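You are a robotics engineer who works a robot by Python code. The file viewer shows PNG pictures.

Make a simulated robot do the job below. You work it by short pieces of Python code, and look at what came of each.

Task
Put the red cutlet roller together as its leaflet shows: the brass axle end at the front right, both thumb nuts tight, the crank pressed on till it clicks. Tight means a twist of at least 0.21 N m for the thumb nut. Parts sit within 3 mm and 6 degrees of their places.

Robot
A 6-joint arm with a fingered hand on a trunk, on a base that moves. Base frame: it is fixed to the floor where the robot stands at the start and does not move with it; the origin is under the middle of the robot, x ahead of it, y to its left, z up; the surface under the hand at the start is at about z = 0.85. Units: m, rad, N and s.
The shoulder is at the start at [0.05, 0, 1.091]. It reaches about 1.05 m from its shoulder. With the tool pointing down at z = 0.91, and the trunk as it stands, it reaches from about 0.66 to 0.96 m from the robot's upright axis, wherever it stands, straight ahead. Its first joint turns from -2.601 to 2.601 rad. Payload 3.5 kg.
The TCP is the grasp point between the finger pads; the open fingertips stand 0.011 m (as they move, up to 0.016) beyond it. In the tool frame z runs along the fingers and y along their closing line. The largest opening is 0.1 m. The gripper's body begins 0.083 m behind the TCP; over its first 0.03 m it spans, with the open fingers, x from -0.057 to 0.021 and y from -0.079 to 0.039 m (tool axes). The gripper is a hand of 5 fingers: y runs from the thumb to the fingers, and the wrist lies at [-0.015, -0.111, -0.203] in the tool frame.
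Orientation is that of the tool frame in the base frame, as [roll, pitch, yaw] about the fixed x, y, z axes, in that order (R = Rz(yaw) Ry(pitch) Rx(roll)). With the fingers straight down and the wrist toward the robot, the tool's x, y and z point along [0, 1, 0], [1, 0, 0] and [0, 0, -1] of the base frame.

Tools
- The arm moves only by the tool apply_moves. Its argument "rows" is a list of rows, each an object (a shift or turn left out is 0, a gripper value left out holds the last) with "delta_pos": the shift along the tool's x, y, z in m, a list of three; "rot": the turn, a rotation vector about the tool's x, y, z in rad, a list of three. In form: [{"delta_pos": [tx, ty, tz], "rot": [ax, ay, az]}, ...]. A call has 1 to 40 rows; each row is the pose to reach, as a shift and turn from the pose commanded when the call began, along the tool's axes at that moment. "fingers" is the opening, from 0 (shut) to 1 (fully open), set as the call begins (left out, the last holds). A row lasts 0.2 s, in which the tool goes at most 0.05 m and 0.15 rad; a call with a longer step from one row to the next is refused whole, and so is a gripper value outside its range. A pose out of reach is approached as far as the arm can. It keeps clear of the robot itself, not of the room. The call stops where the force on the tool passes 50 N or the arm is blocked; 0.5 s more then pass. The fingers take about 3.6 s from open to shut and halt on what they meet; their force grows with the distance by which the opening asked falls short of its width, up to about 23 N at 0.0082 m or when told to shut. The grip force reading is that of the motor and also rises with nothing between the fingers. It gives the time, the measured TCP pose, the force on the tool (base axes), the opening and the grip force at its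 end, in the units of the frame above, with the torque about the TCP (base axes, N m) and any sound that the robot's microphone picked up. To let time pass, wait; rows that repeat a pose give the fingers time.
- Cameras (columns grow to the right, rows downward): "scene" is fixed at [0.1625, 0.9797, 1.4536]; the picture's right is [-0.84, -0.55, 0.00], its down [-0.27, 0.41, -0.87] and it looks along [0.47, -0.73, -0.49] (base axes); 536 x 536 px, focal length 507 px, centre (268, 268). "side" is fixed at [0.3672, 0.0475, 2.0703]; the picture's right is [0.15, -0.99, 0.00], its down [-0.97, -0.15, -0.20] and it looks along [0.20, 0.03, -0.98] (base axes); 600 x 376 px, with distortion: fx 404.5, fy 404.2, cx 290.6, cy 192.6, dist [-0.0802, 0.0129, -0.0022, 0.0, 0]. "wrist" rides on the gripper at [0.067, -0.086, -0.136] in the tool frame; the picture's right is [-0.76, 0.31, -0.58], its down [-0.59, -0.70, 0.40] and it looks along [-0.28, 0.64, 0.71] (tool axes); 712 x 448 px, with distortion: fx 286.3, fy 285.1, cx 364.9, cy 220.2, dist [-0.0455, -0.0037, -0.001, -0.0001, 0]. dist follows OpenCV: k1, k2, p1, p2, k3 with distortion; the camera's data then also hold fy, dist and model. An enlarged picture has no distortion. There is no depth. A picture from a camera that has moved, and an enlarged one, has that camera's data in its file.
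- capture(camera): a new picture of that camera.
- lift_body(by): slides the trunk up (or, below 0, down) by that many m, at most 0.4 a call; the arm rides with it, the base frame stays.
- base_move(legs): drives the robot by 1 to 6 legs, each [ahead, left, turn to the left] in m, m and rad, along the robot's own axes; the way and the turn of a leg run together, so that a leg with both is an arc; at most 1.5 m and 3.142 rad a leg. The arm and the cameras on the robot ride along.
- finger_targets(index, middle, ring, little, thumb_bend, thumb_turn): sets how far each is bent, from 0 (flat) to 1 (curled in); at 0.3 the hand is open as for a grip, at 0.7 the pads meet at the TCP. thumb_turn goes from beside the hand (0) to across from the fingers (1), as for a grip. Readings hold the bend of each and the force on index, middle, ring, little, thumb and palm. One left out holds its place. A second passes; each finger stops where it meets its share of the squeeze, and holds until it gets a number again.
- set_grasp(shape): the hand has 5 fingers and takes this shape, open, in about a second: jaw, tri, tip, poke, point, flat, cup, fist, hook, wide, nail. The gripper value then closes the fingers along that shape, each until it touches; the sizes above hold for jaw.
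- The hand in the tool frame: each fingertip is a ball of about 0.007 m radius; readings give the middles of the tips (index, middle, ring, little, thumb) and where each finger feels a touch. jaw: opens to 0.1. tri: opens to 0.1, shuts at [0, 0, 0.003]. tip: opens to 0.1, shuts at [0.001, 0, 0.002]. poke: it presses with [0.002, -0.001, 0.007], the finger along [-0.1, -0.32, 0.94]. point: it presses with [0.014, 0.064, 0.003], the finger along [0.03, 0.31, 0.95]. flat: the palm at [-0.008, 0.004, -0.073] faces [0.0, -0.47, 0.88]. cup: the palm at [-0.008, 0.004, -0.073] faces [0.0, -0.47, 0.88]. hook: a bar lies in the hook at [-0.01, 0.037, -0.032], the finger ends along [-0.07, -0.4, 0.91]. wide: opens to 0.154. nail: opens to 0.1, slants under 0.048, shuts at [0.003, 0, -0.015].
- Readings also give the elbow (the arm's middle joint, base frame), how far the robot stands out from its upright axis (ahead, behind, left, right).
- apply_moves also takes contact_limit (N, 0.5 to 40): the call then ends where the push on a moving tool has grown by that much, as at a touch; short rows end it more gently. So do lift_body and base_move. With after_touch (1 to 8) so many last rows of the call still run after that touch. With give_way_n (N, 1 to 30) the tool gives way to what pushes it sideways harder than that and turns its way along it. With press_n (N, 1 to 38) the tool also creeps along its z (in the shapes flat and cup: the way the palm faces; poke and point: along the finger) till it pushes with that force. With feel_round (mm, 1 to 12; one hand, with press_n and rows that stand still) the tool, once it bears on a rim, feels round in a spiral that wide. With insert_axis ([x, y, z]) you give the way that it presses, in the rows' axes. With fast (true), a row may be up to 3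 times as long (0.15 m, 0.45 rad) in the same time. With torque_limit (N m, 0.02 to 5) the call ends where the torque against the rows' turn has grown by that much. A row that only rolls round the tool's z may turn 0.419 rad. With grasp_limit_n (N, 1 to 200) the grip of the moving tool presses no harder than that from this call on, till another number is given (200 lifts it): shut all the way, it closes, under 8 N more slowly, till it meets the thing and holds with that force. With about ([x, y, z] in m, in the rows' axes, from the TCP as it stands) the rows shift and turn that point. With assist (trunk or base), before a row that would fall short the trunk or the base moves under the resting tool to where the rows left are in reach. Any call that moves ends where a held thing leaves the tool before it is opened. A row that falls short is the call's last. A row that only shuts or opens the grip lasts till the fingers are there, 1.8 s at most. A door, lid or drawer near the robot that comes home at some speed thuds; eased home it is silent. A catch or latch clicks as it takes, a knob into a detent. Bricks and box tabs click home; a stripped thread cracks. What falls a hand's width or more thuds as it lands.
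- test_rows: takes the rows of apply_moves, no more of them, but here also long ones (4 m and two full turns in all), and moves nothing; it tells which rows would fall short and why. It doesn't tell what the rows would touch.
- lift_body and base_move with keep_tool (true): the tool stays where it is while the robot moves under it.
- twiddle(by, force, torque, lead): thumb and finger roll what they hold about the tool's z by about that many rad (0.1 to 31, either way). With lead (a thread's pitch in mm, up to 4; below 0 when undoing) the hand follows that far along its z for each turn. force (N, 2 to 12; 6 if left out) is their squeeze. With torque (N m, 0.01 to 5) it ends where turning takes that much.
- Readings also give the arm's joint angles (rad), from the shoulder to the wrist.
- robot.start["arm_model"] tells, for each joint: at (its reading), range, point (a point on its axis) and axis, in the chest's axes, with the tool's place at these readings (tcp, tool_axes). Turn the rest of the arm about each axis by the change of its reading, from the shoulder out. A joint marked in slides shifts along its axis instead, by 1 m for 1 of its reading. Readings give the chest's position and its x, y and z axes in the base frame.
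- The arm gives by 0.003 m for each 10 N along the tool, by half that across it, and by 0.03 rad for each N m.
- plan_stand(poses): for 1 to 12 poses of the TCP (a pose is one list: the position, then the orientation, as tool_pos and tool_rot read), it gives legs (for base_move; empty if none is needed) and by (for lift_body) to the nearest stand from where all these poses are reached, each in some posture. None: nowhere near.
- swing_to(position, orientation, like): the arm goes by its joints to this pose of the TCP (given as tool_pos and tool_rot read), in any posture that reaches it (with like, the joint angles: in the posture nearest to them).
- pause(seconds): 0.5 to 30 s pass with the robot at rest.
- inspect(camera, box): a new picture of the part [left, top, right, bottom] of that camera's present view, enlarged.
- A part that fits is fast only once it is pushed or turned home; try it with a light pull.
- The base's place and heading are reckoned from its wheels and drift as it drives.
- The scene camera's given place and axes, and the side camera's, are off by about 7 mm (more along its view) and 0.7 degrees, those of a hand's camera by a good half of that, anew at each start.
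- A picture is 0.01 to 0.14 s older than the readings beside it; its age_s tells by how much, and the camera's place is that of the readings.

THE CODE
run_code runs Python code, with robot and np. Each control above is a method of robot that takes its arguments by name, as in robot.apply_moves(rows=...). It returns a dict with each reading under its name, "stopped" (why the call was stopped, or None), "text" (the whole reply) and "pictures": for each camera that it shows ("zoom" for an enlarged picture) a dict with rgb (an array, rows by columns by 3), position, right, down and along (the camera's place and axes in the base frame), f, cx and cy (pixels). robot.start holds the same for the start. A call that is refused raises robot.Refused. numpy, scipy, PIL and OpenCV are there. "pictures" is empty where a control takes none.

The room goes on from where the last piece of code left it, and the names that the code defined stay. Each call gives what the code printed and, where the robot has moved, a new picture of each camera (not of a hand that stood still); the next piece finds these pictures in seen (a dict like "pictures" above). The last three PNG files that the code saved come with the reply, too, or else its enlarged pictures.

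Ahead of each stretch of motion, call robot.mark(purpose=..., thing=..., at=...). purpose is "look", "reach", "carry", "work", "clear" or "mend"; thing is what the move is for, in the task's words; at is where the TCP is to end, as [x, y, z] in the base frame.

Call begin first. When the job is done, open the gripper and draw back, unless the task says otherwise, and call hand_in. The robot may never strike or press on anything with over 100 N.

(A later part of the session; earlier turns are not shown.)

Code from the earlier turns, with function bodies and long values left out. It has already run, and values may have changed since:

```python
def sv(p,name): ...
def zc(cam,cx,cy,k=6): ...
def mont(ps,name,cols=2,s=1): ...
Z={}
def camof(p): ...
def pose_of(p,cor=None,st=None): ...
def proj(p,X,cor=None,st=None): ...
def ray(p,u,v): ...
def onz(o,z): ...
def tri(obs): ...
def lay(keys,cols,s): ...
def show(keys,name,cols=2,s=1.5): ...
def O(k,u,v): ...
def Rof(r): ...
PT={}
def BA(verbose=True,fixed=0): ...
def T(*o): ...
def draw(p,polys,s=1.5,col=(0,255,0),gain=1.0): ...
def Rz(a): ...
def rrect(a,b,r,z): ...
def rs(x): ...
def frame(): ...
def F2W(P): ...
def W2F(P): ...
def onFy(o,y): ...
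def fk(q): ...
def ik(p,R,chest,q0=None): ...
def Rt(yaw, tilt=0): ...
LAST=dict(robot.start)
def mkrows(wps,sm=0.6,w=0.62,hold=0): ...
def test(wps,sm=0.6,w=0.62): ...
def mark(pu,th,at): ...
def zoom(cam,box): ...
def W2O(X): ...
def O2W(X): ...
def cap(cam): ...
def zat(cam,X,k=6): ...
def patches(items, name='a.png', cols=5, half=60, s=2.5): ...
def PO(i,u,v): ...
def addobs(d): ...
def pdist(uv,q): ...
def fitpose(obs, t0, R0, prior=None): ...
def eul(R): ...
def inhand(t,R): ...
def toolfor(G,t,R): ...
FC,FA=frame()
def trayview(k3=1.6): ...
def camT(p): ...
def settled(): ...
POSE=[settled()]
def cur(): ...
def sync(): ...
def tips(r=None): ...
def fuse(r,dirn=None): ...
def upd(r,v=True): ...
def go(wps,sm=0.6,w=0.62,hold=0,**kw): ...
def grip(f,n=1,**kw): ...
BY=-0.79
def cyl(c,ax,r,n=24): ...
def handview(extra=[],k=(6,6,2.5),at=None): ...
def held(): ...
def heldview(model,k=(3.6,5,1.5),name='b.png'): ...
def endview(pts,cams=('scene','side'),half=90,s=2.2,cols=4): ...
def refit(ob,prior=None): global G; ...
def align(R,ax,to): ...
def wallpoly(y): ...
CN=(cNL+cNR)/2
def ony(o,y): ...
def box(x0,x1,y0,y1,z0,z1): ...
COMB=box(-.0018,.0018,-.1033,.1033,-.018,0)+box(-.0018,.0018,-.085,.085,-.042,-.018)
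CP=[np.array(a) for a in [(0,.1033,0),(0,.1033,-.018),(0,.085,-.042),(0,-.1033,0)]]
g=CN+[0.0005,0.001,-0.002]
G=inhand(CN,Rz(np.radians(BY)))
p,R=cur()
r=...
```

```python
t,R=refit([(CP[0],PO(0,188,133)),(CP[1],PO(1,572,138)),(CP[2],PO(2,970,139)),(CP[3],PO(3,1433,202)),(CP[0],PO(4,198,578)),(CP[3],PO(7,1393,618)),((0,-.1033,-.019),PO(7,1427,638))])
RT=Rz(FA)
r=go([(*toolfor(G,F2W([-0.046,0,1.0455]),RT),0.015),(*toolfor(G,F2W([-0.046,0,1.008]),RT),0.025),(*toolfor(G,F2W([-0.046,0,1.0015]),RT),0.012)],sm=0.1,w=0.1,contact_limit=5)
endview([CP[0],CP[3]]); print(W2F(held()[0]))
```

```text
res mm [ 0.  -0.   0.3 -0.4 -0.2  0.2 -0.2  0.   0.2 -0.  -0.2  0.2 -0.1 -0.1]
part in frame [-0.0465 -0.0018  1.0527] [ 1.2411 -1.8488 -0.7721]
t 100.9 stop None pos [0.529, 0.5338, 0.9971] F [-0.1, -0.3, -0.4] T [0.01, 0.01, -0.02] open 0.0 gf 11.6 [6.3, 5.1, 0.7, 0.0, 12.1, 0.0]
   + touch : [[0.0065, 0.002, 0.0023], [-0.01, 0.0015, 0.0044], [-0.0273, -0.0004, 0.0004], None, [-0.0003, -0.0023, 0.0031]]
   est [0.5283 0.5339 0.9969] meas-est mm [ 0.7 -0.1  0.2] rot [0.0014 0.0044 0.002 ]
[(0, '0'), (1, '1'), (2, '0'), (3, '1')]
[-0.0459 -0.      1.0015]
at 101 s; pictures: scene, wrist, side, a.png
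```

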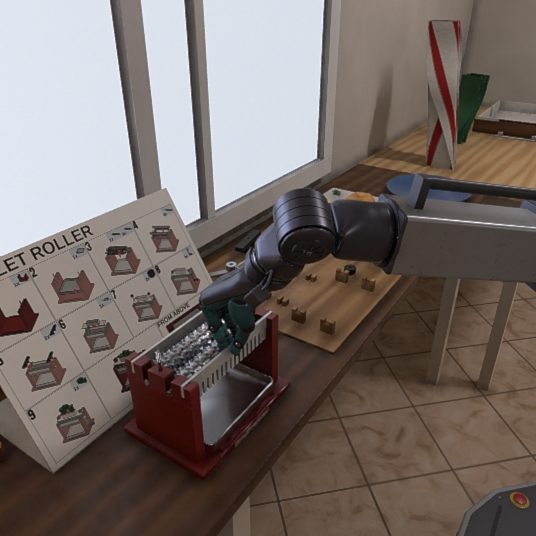

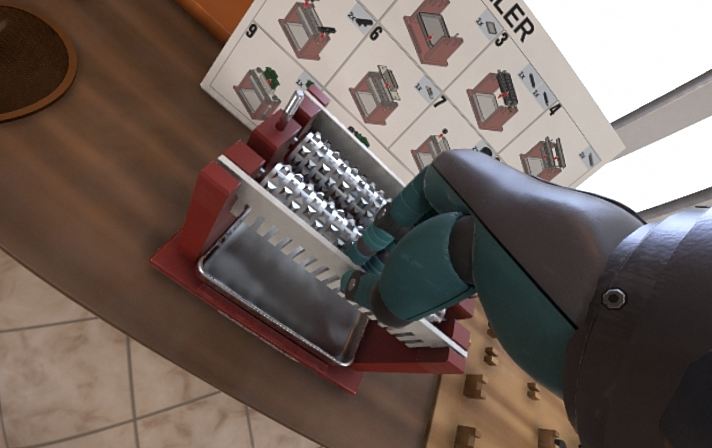

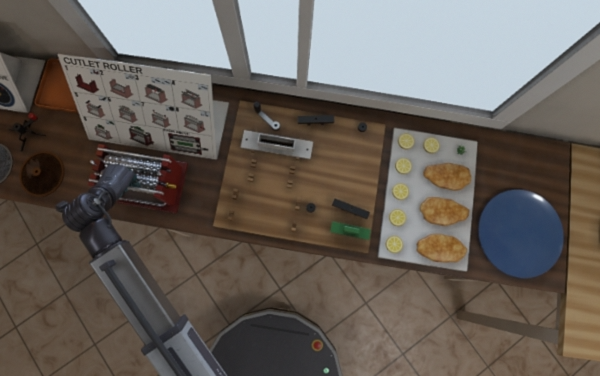

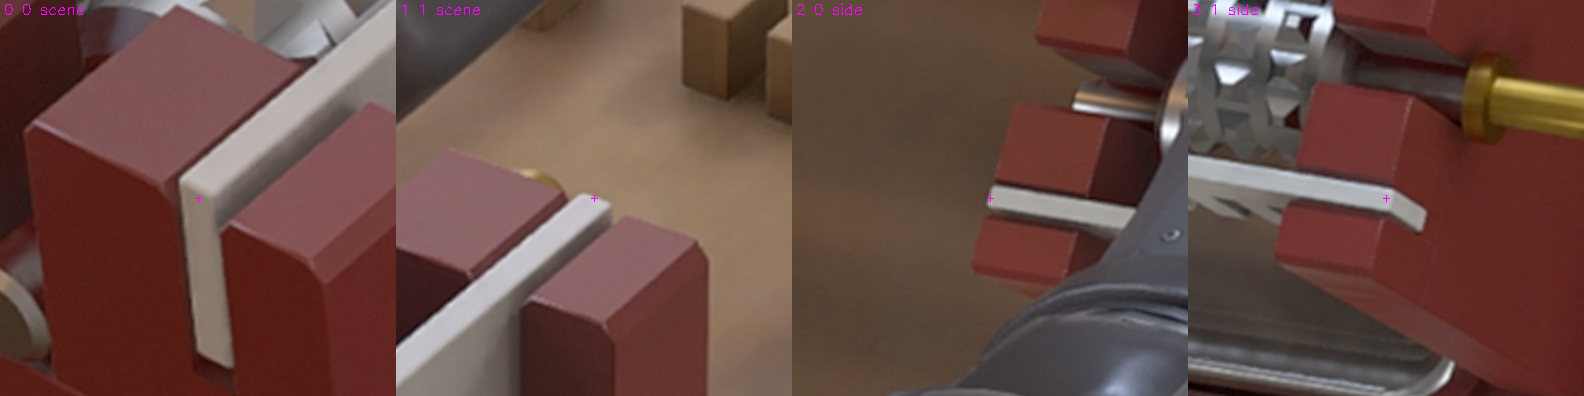

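```python
p,R=cur(); mark('clear','near comb',p+[0,0,0.07])
r=grip(0.08)
BA(False,1);FC,FA=frame();YF=Rz(FA)@[0,1,0];print(FC,np.degrees(FA))
zc_=PT['capN'][2]
A=[onz(O('s_push',*q),zc_) for q in [(1273,165),(1298,103),(1617,229),(1594,288)]]; print(PT['capN'],np.array(A),np.mean(A,0))
d=(A[0]+A[1]-A[2]-A[3])/2; yN=np.degrees(np.arctan2(d[1],d[0]))-90; print(yN,np.linalg.norm(d),np.linalg.norm(A[0]-A[1]))
B=[onz(O('s_nut',*q),zc_) for q in [(25,693),(24,636),(350,628),(352,687)]]; print(PT['capF'],np.array(B),np.mean(B,0))
d=(B[0]+B[1]-B[2]-B[3])/2; yF=np.degrees(np.arctan2(d[1],d[0]))-90; print(yF,np.linalg.norm(d),np.linalg.norm(B[0]-B[1]))
CAP=box(-.011,.011,-.056,.056,-.010,0)+box(-.008,.008,.0165,.0255,-.031,-.01)+box(-.008,.008,-.0255,-.0165,-.031,-.01)+[cyl([0,0,0],[0,0,1],.0036)]
ims=[]
for n,y in (('capN',yN),('capF',yF)):
    for c in ('scene','side'):
        pz=zat(c,PT[n],7); ims.append(draw(pz,[m@Rz(np.radians(y)).T+PT[n] for m in CAP],1.4,gain=1.5))
mont(ims,'a.png')
```

```text
t 102.4 stop None pos [0.527, 0.5343, 0.9987] F [-1.8, -0.2, 1.5] T [0.04, -0.04, 0.03] open 0.0066 gf 0.0 [1.3, 0.6, 0.1, 0.1, 0.0, 0.0]
   + mean force : [-0.48, 0.18, 0.34]
   + touch : [[0.0026, 0.0142, 0.0095], [-0.0101, 0.0135, 0.0102], None, None, None]
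   est [0.5281 0.534  0.9972] meas-est mm [-1.1  0.3  1.5] rot [0.0012 0.0037 0.0017]
[0.5729 0.5308 0.    ] -0.5005450518239445
[ 0.583  -0.0944  0.8896] [[ 0.5841 -0.0371  0.8896]
 [ 0.6059 -0.0424  0.8896]
 [ 0.5806 -0.1509  0.8896]
 [ 0.5602 -0.1458  0.8896]] [ 0.5827 -0.094   0.8896]
-12.776736110153848 0.11130868459763979 0.022389414873781176
[0.8419 0.0466 0.8898] [[ 0.8218  0.0999  0.8896]
 [ 0.8422  0.1034  0.8896]
 [ 0.8625 -0.0067  0.8896]
 [ 0.8414 -0.0103  0.8896]] [0.842  0.0466 0.8896]
10.24071033078144 0.11191463743298226 0.020678216407308787
at 102 s; pictures: scene, wrist, side, a.png
```

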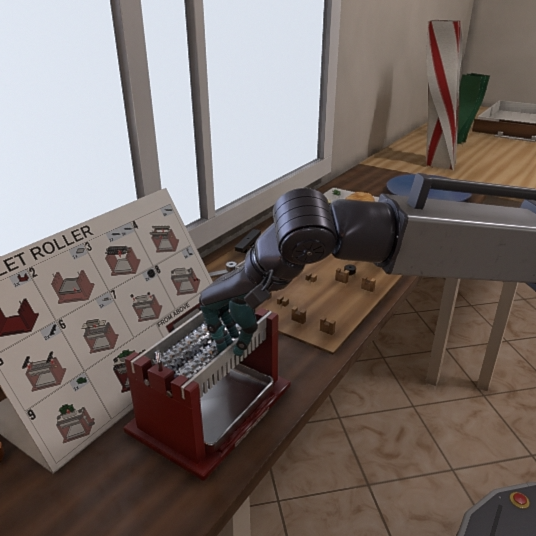

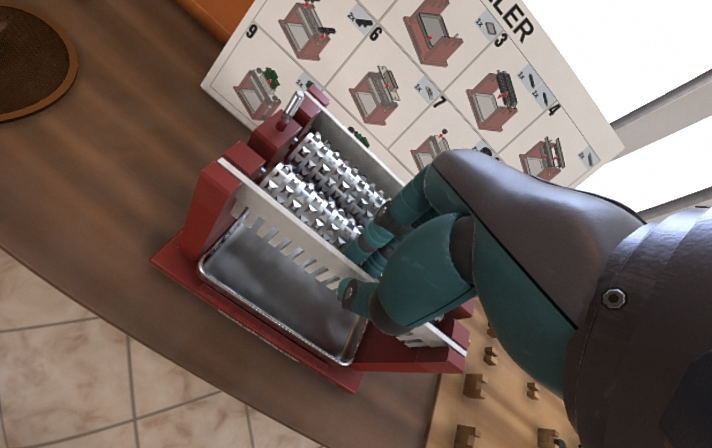

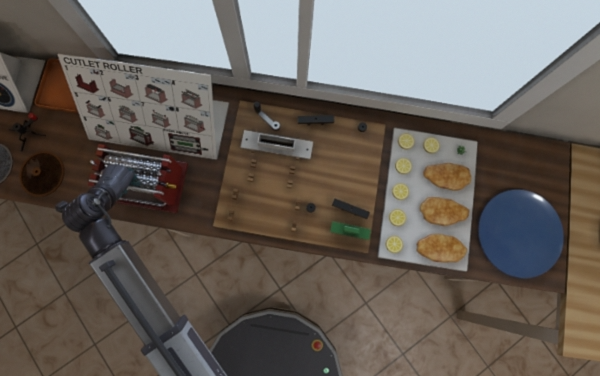

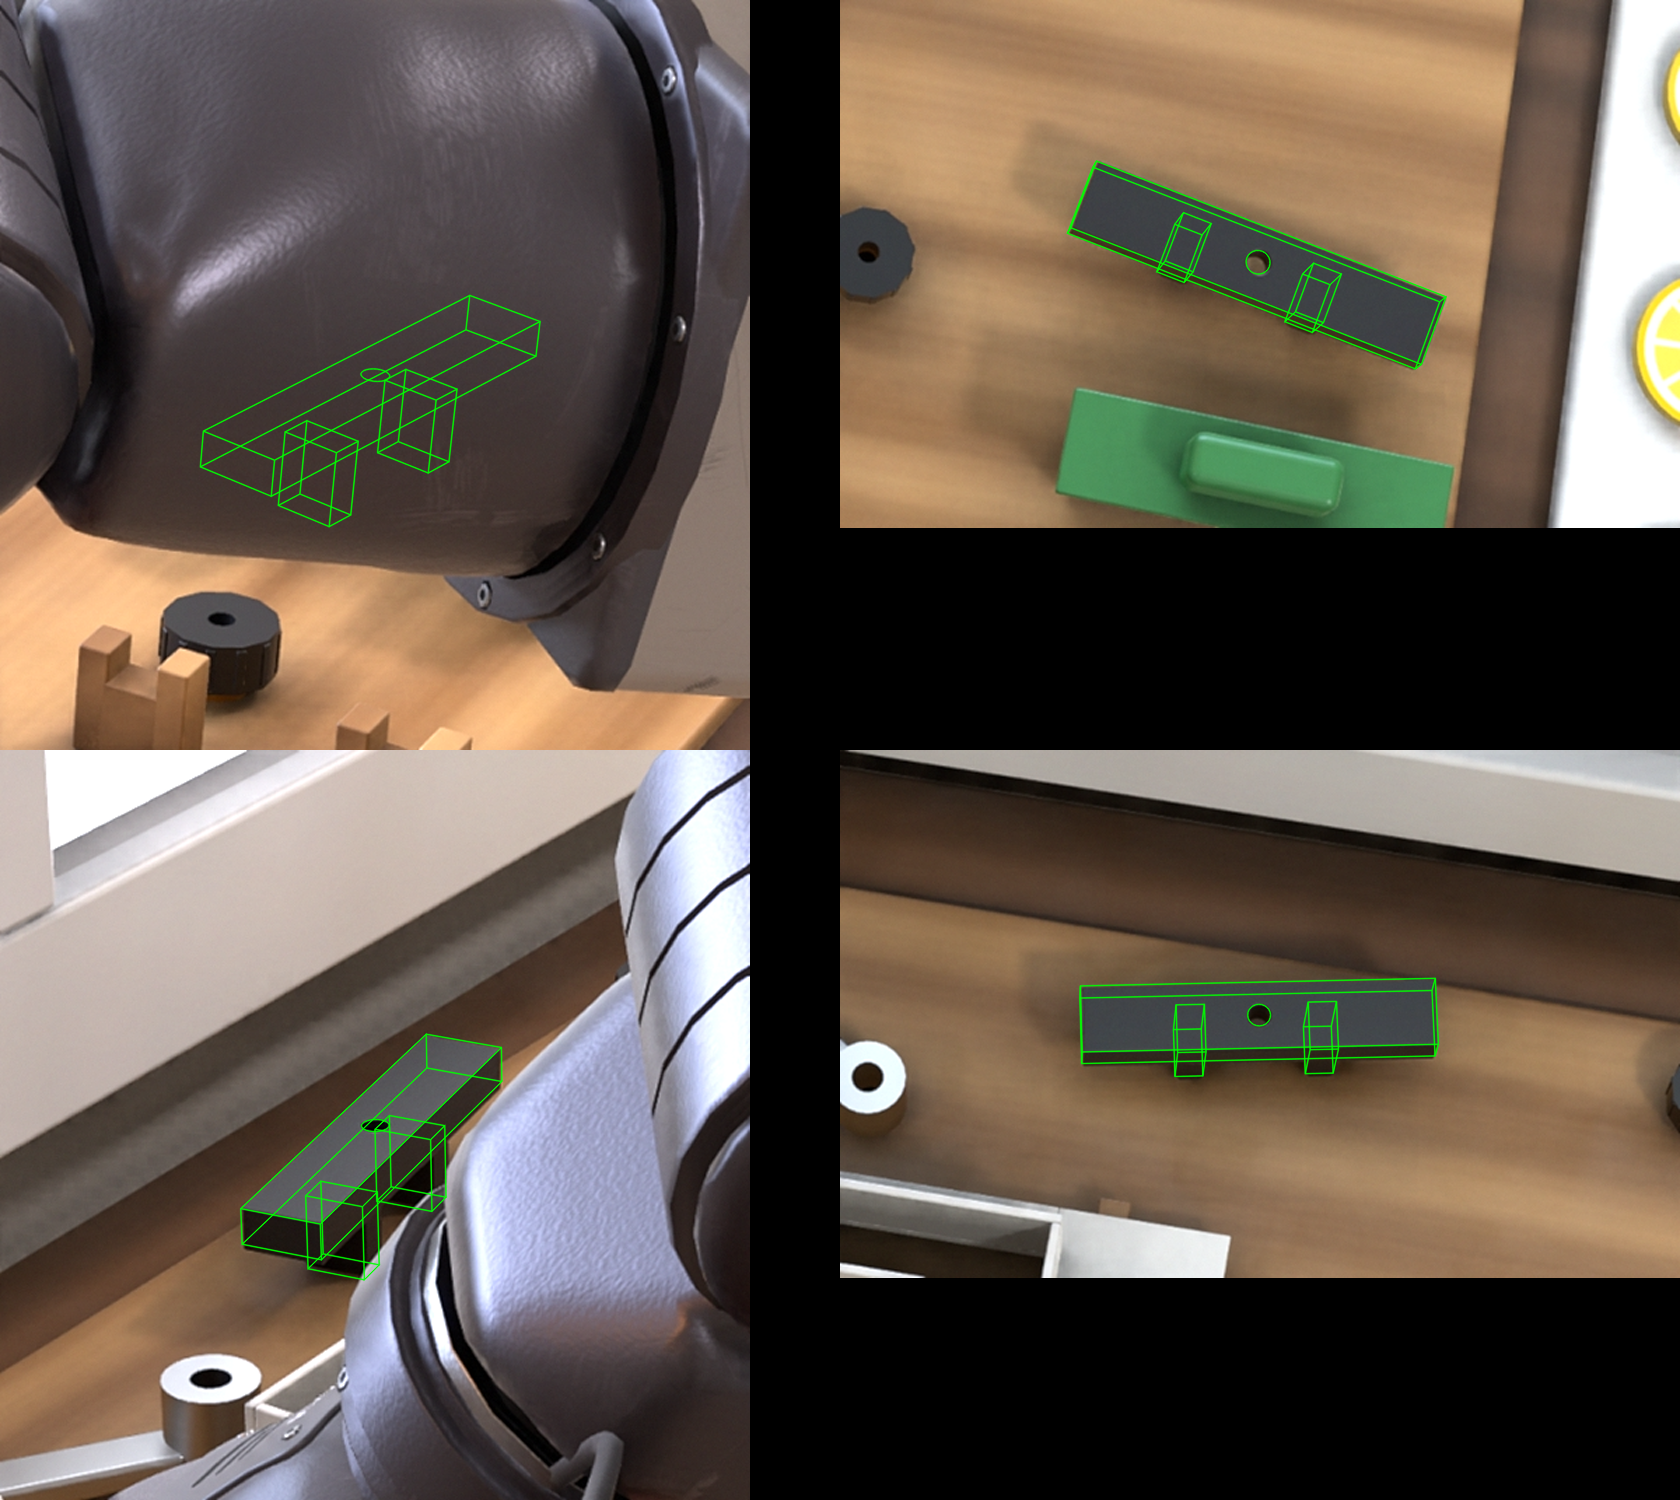

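```python
CAP=box(-.0108,.0108,-.056,.056,-.012,0)+box(-.008,.008,.0165,.0255,-.032,-.012)+box(-.008,.008,-.0255,-.0165,-.032,-.012)+[cyl([0,0,0],[0,0,1],.0036)]
p,R=cur(); g=PT['capN']+Rz(np.radians(yN))@[0.0003,0.002,-0.0025]
mark('reach','near black cap',g)
r=go([(p+[-0.001,0,0.022],None,0.07)],sm=0.3)
r=go([([0.525,0.52,1.065],Rt(2,0)),([0.56,0.28,1.06],Rt(-3,0)),(g+[0,0,0.09],Rt(yN+2,0)),(g+[0,0,0.03],None,0.12),(g+[0,0,0.018],None,0.06)],fingers=0.32)
handview([m@Rz(np.radians(yN)).T+PT['capN'] for m in CAP[:6]],k=(6,6,2))
```

```text
t 103.5 stop None pos [0.5277, 0.5339, 1.0209] F [-0.3, -0.3, 0.0] T [-0.03, 0.03, -0.02] open 0.0078 gf 0.1 [0.0, 0.0, 0.0, 0.0, 0.0, 0.0]
   est [0.5272 0.5339 1.0195] meas-est mm [ 0.5 -0.   1.4] rot [0.001  0.0032 0.0014]
t 109.4 stop None pos [0.5838, -0.0924, 0.9054] F [-1.2, 0.5, -0.1] T [0.0, -0.04, -0.04] open 0.032 gf 0.1 [0.1, 0.0, 0.0, 0.1, 0.1, 0.1]
   est [ 0.5838 -0.0925  0.9052] meas-est mm [0.  0.1 0.2] rot [-0.0016  0.001  -0.0033]
at 109 s; pictures: scene, wrist, side, b.png
```

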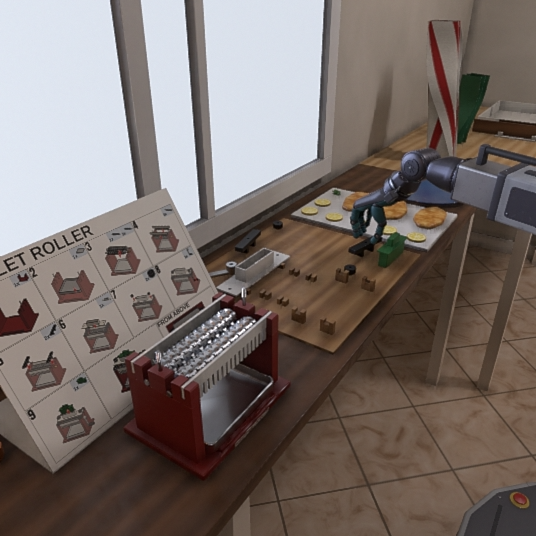

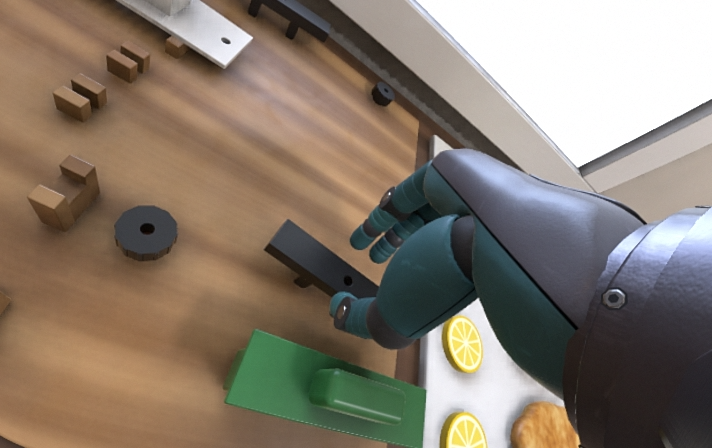

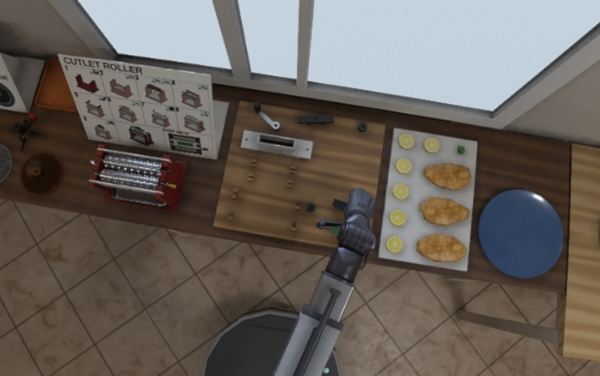

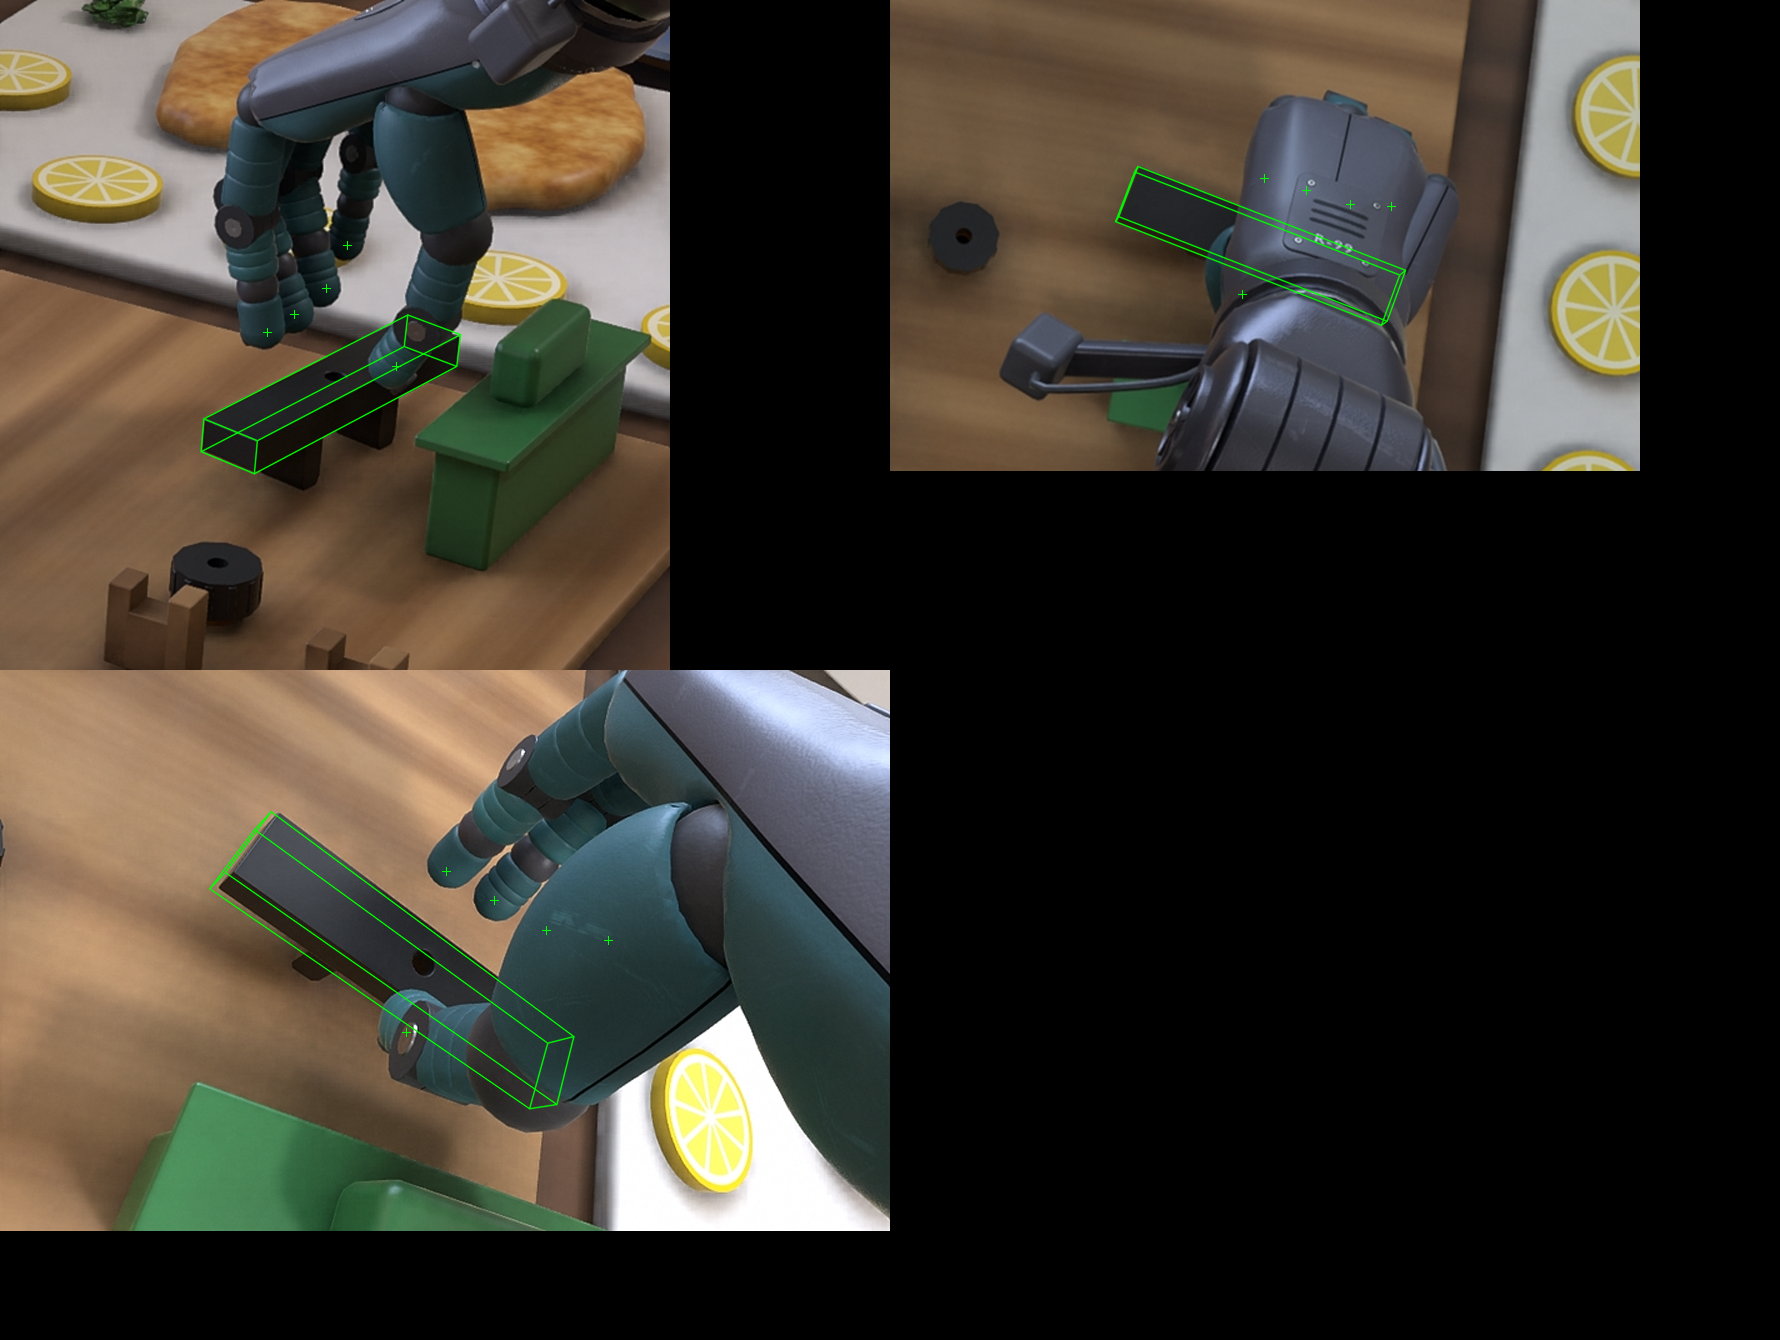

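```python
r=go([(g+[0,-0.0005,-0.0003],Rt(yN+2,0),0.05)],sm=0.3)
r=grip(0.0,grasp_limit_n=12); print(r['fingertips'],tips())
G=inhand(PT['capN'],Rz(np.radians(yN))); heldview(CAP[:6]+CAP[-1:],(6,6,2.5))
```

```text
t 110.5 stop None pos [0.5838, -0.0925, 0.8879] F [0.0, -0.7, 0.0] T [0.04, 0.0, 0.0] open 0.032 gf 0.0 [0.1, 0.0, 0.0, 0.0, 0.0, 0.0]
   est [ 0.5838 -0.093   0.887 ] meas-est mm [0.  0.5 0.9] rot [-0.0016  0.001  -0.0033]
t 112.0 stop None pos [0.5838, -0.0925, 0.8879] F [-0.6, -0.7, 0.3] T [-0.02, 0.01, 0.01] open 0.0183 gf 12.3 [6.2, 3.9, 1.3, 0.0, 11.5, 0.0]
   + mean force : [-0.05, 0.22, 0.4]
   + touch : [[0.0067, 0.0147, 0.0037], [-0.0099, 0.011, 0.0037], [-0.0273, 0.0086, -0.0002], None, [-0.0001, -0.0099, 0.0028]]
   est [ 0.5838 -0.0929  0.8871] meas-est mm [0.  0.4 0.8] rot [-0.0014  0.0009 -0.0028]
[[0.006, 0.018, 0.0042], [-0.0117, 0.0167, 0.0043], [-0.028, 0.0136, 0.0004], [-0.0429, 0.014, -0.0113], [0.0002, -0.0143, 0.0033]] [[ 0.6026 -0.0903  0.883 ]
 [ 0.598  -0.1075  0.8828]
 [ 0.5919 -0.1229  0.8867]
 [ 0.5896 -0.1376  0.8984]
 [ 0.5698 -0.09    0.8838]]
at 112 s; pictures: scene, wrist, side, b.png
```

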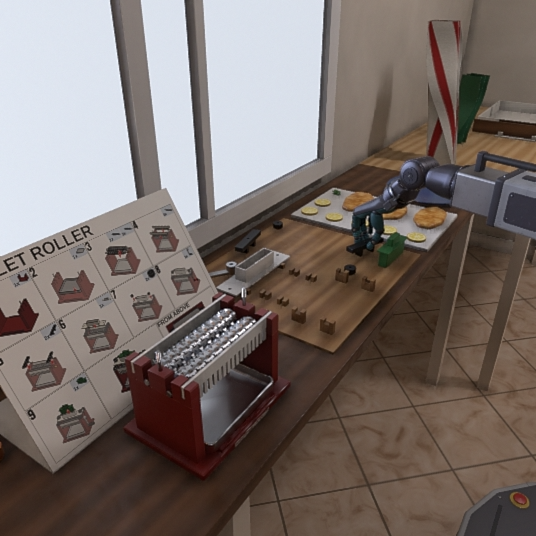

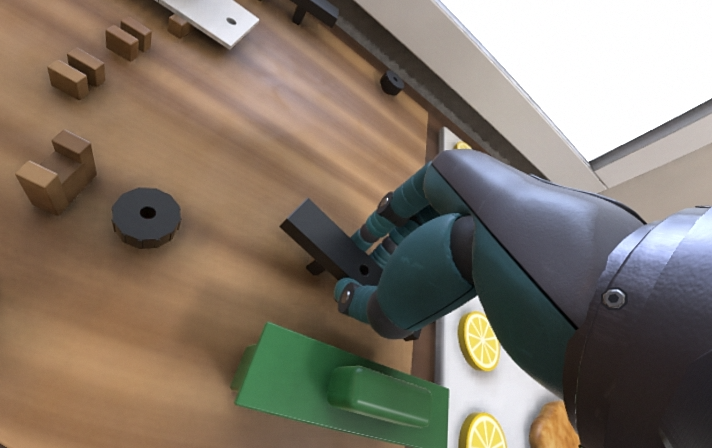

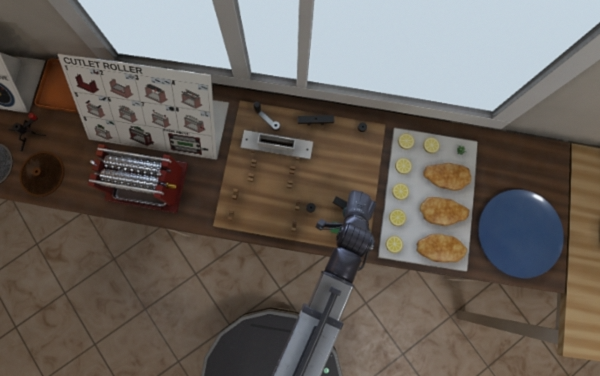

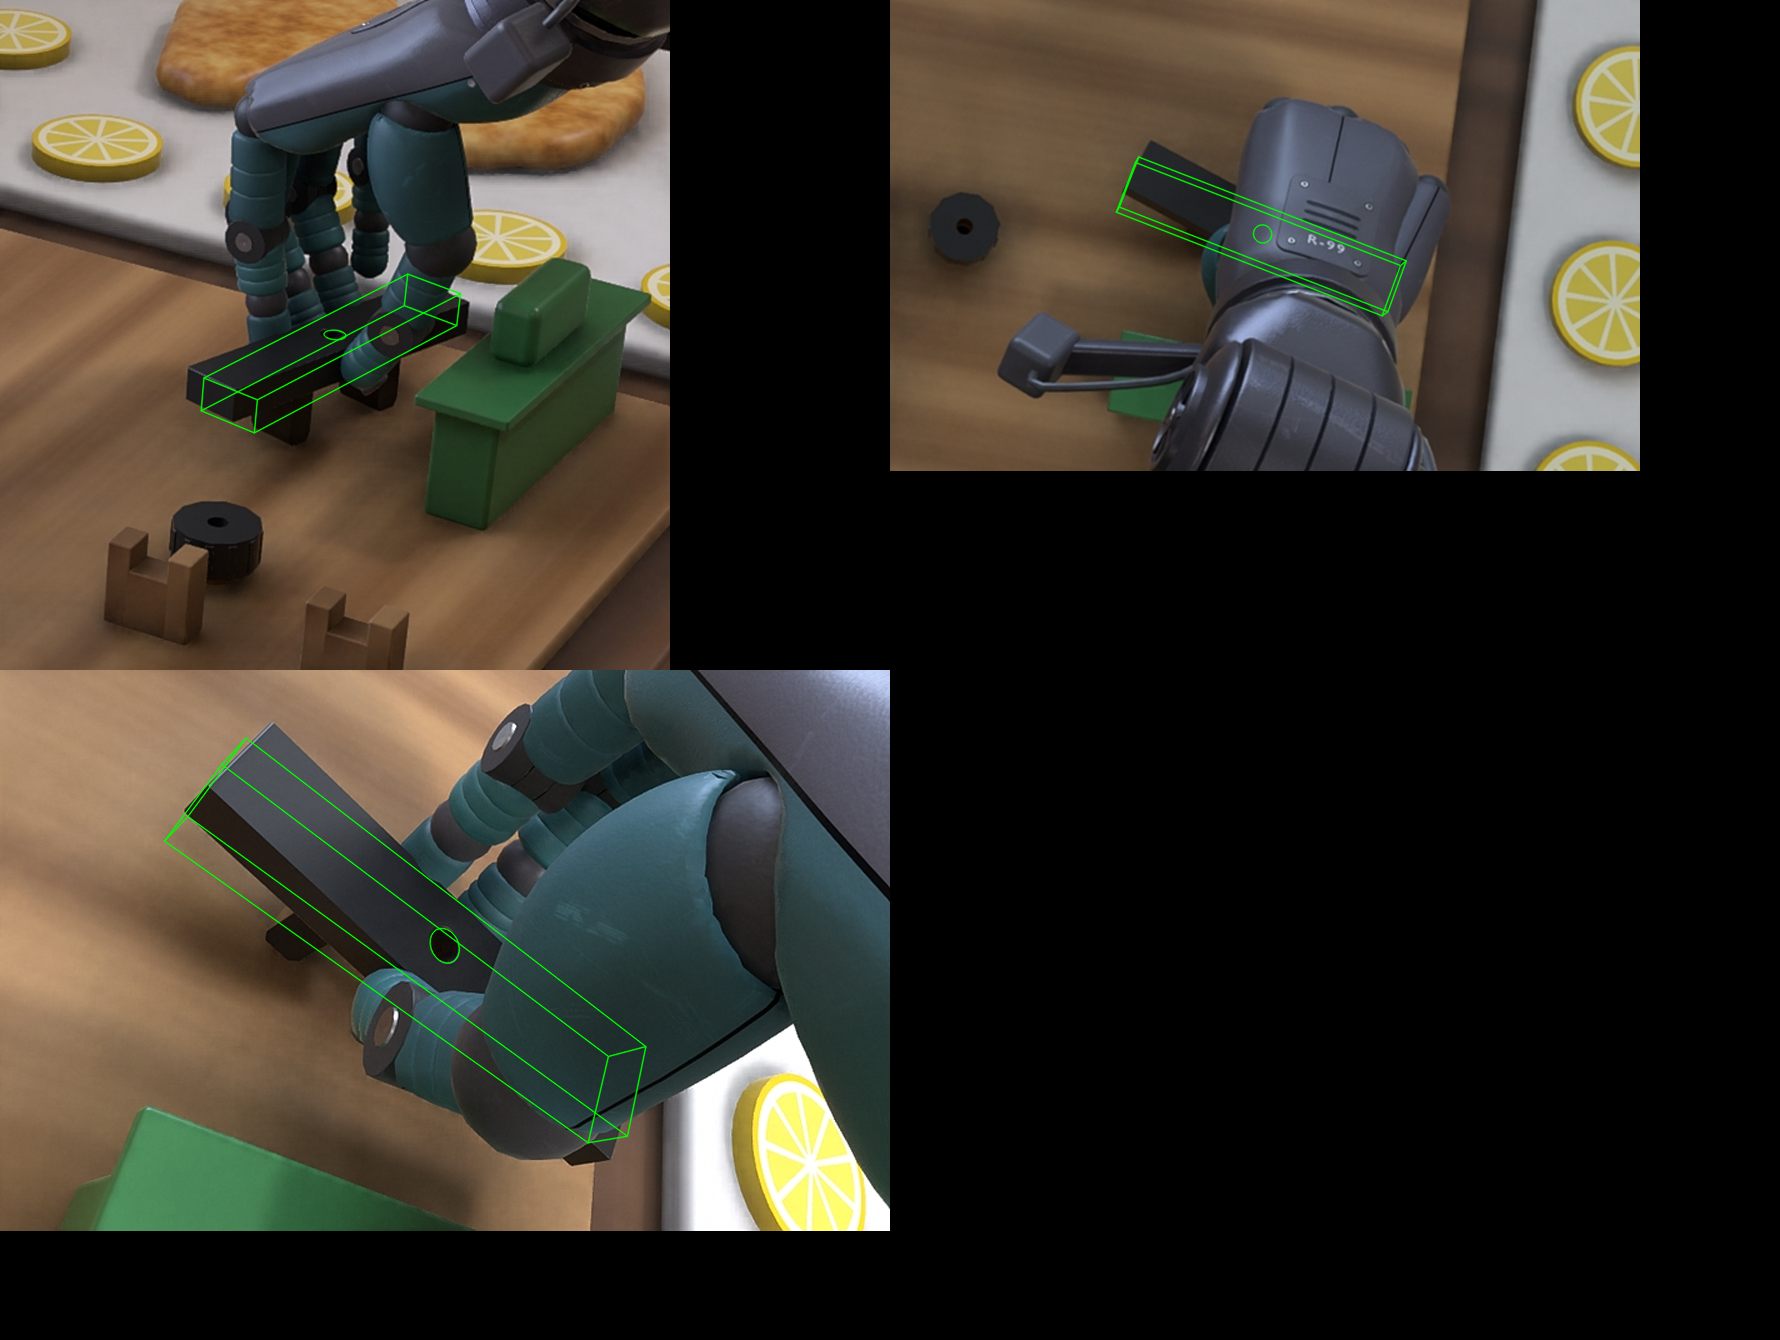

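```python
KP=[np.array(a) for a in [(.0108,.056,0),(-.0108,.056,0),(-.0108,.056,-.012),(.0108,.056,-.012),(0,0,0)]]
t,R=refit([(KP[0],O('h2',1150,141)),(KP[0],O('h1',189,368)),(KP[3],O('h1',186,400)),(KP[2],O('h1',235,424)),(KP[0],O('h3',275,723)),(KP[1],O('h3',207,789)),(KP[2],O('h3',184,810)),(KP[4],O('h3',448,943))])
RT=Rz(FA+np.pi/2); SL=PT['studL']*[1,1,0]; SR=PT['studR']*[1,1,0]
p,Rh=cur()
wp=[(p+[0,0,0.03],None,0.06),([0.585,-0.05,1.02],Rt(0),0.17),([0.575,0.28,1.08],Rt(70),0.2),(*toolfor(G,SL+[0,-0.04,1.078],RT),0.2),(*toolfor(G,SL+[0,0,1.068],RT),0.1),(*toolfor(G,SL+[0,0,1.052],RT),0.05)]
test(wp); print(ik(*wp[-2][:2],np.array(LAST['chest position'])),ik(*toolfor(G,SL+[0,0,1.013],RT),np.array(LAST['chest position'])))
```

```text
res mm [ 0.2  0.3  0.3 -0.1  0.2  0.1 -0.2  0.4 -0.3 -0.6  0.3 -0.4  0.2  0.2 -0.1 -0.1]
part in frame [ 0.0169 -0.6261  0.8889] [  0.9391  -0.8239 -18.4711]
31 every row is in reach
fingertips at the last pose, as now bent (base frame): [[0.564, 0.641, 1.045], [0.582, 0.641, 1.046], [0.599, 0.642, 1.05], [0.613, 0.644, 1.061], [0.574, 0.609, 1.047]]
[-0.6153  1.7942 -0.      0.3369  0.5461 -1.4739 -1.0595] [-0.6153  1.7277  0.      0.3265  0.5504 -1.4171 -1.0945]
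at 112 s; pictures: scene, wrist, side
```

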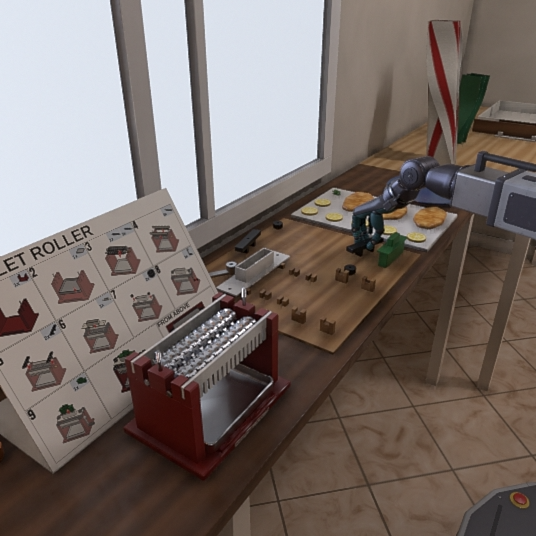

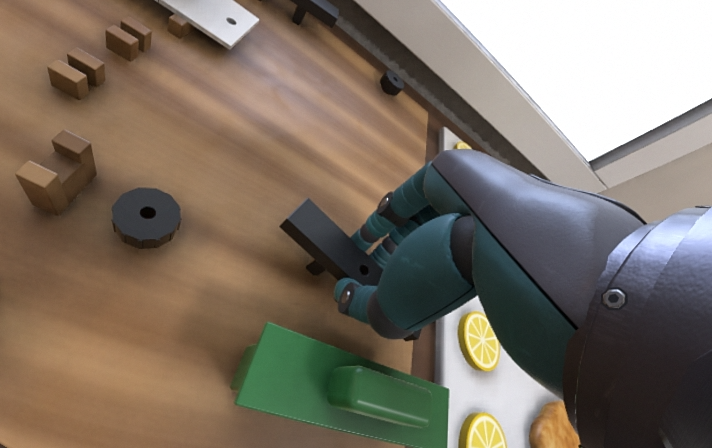

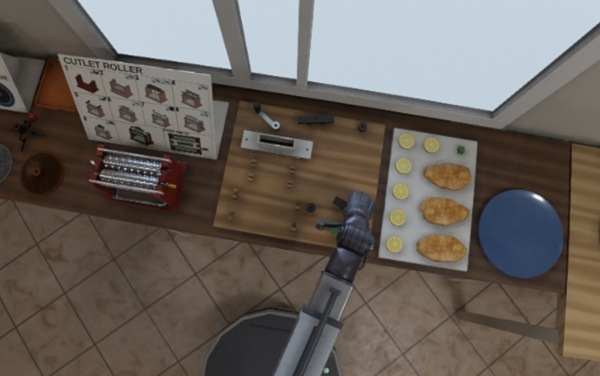

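```python
mark('carry','near black cap',SL+[0,0,1.011])
r=upd(robot.lift_body(by=0.06)); POSE[0]=(cur()[0]+[0,0,0.06],cur()[1]); fuse(r,np.array([0,0,1.])); print(r['chest position'])
r=go(wp[1:],sm=0.7); print(r['joint angles'],r['chest position'])
Z['h1']=zat('scene',SL+[0,0,1.03],6);Z['h2']=zat('side',SL+[0,0,1.03],6);Z['h3']=zat('wrist',SL+[-0.02,0,1.03],3)
t,R=held(); W4=[wallpoly(y) for y in (0.086,0.104,-0.086,-0.104)]
lay(['h1','h2','h3'],2,1.25); mont([draw(Z[k],[m@R.T+t for m in CAP]+W4[1:2],1.25,gain=1.5) for k in ['h1','h2','h3']],'b.png')
mont([draw(Z[k],[],1.25,gain=1.7) for k in ['h1','h2','h3']],'a.png')
```

```text
t 113.3 stop None pos [0.5846, -0.0925, 0.9468] F [0.0, -0.6, -0.7] T [0.01, -0.01, 0.0] open 0.0168 gf 12.2 [5.4, 4.4, 1.3, 0.0, 11.1, 0.0]
   + touch : [[0.0069, 0.0132, 0.0037], [-0.01, 0.0111, 0.0037], [-0.0269, 0.0083, 0.0004], None, [0.0005, -0.0102, 0.0032]]
   est [ 0.5839 -0.0928  0.9468] meas-est mm [ 0.7  0.3 -0. ] rot [-0.0011  0.0007 -0.0024]
[-0.1047, 0.0581, 1.15]
t 119.8 stop None pos [0.5725, 0.6244, 1.0494] F [0.5, -0.4, -0.9] T [-0.02, 0.0, 0.01] open 0.0168 gf 11.7 [5.3, 4.7, 1.5, 0.0, 11.5, 0.0]
   + touch : [[0.0067, 0.0134, 0.0042], [-0.0106, 0.0115, 0.0043], [-0.0257, 0.008, -0.0007], None, [0.0003, -0.0107, 0.0028]]
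   est [0.5717 0.6243 1.0498] meas-est mm [ 0.8  0.1 -0.4] rot [ 0.0005 -0.      0.0066]
[-0.613, 1.702, 0.0, 0.325, 0.552, -1.395, -1.107] [-0.1043, 0.0622, 1.1498]
at 120 s; pictures: scene, wrist, side, b.png, a.png
```

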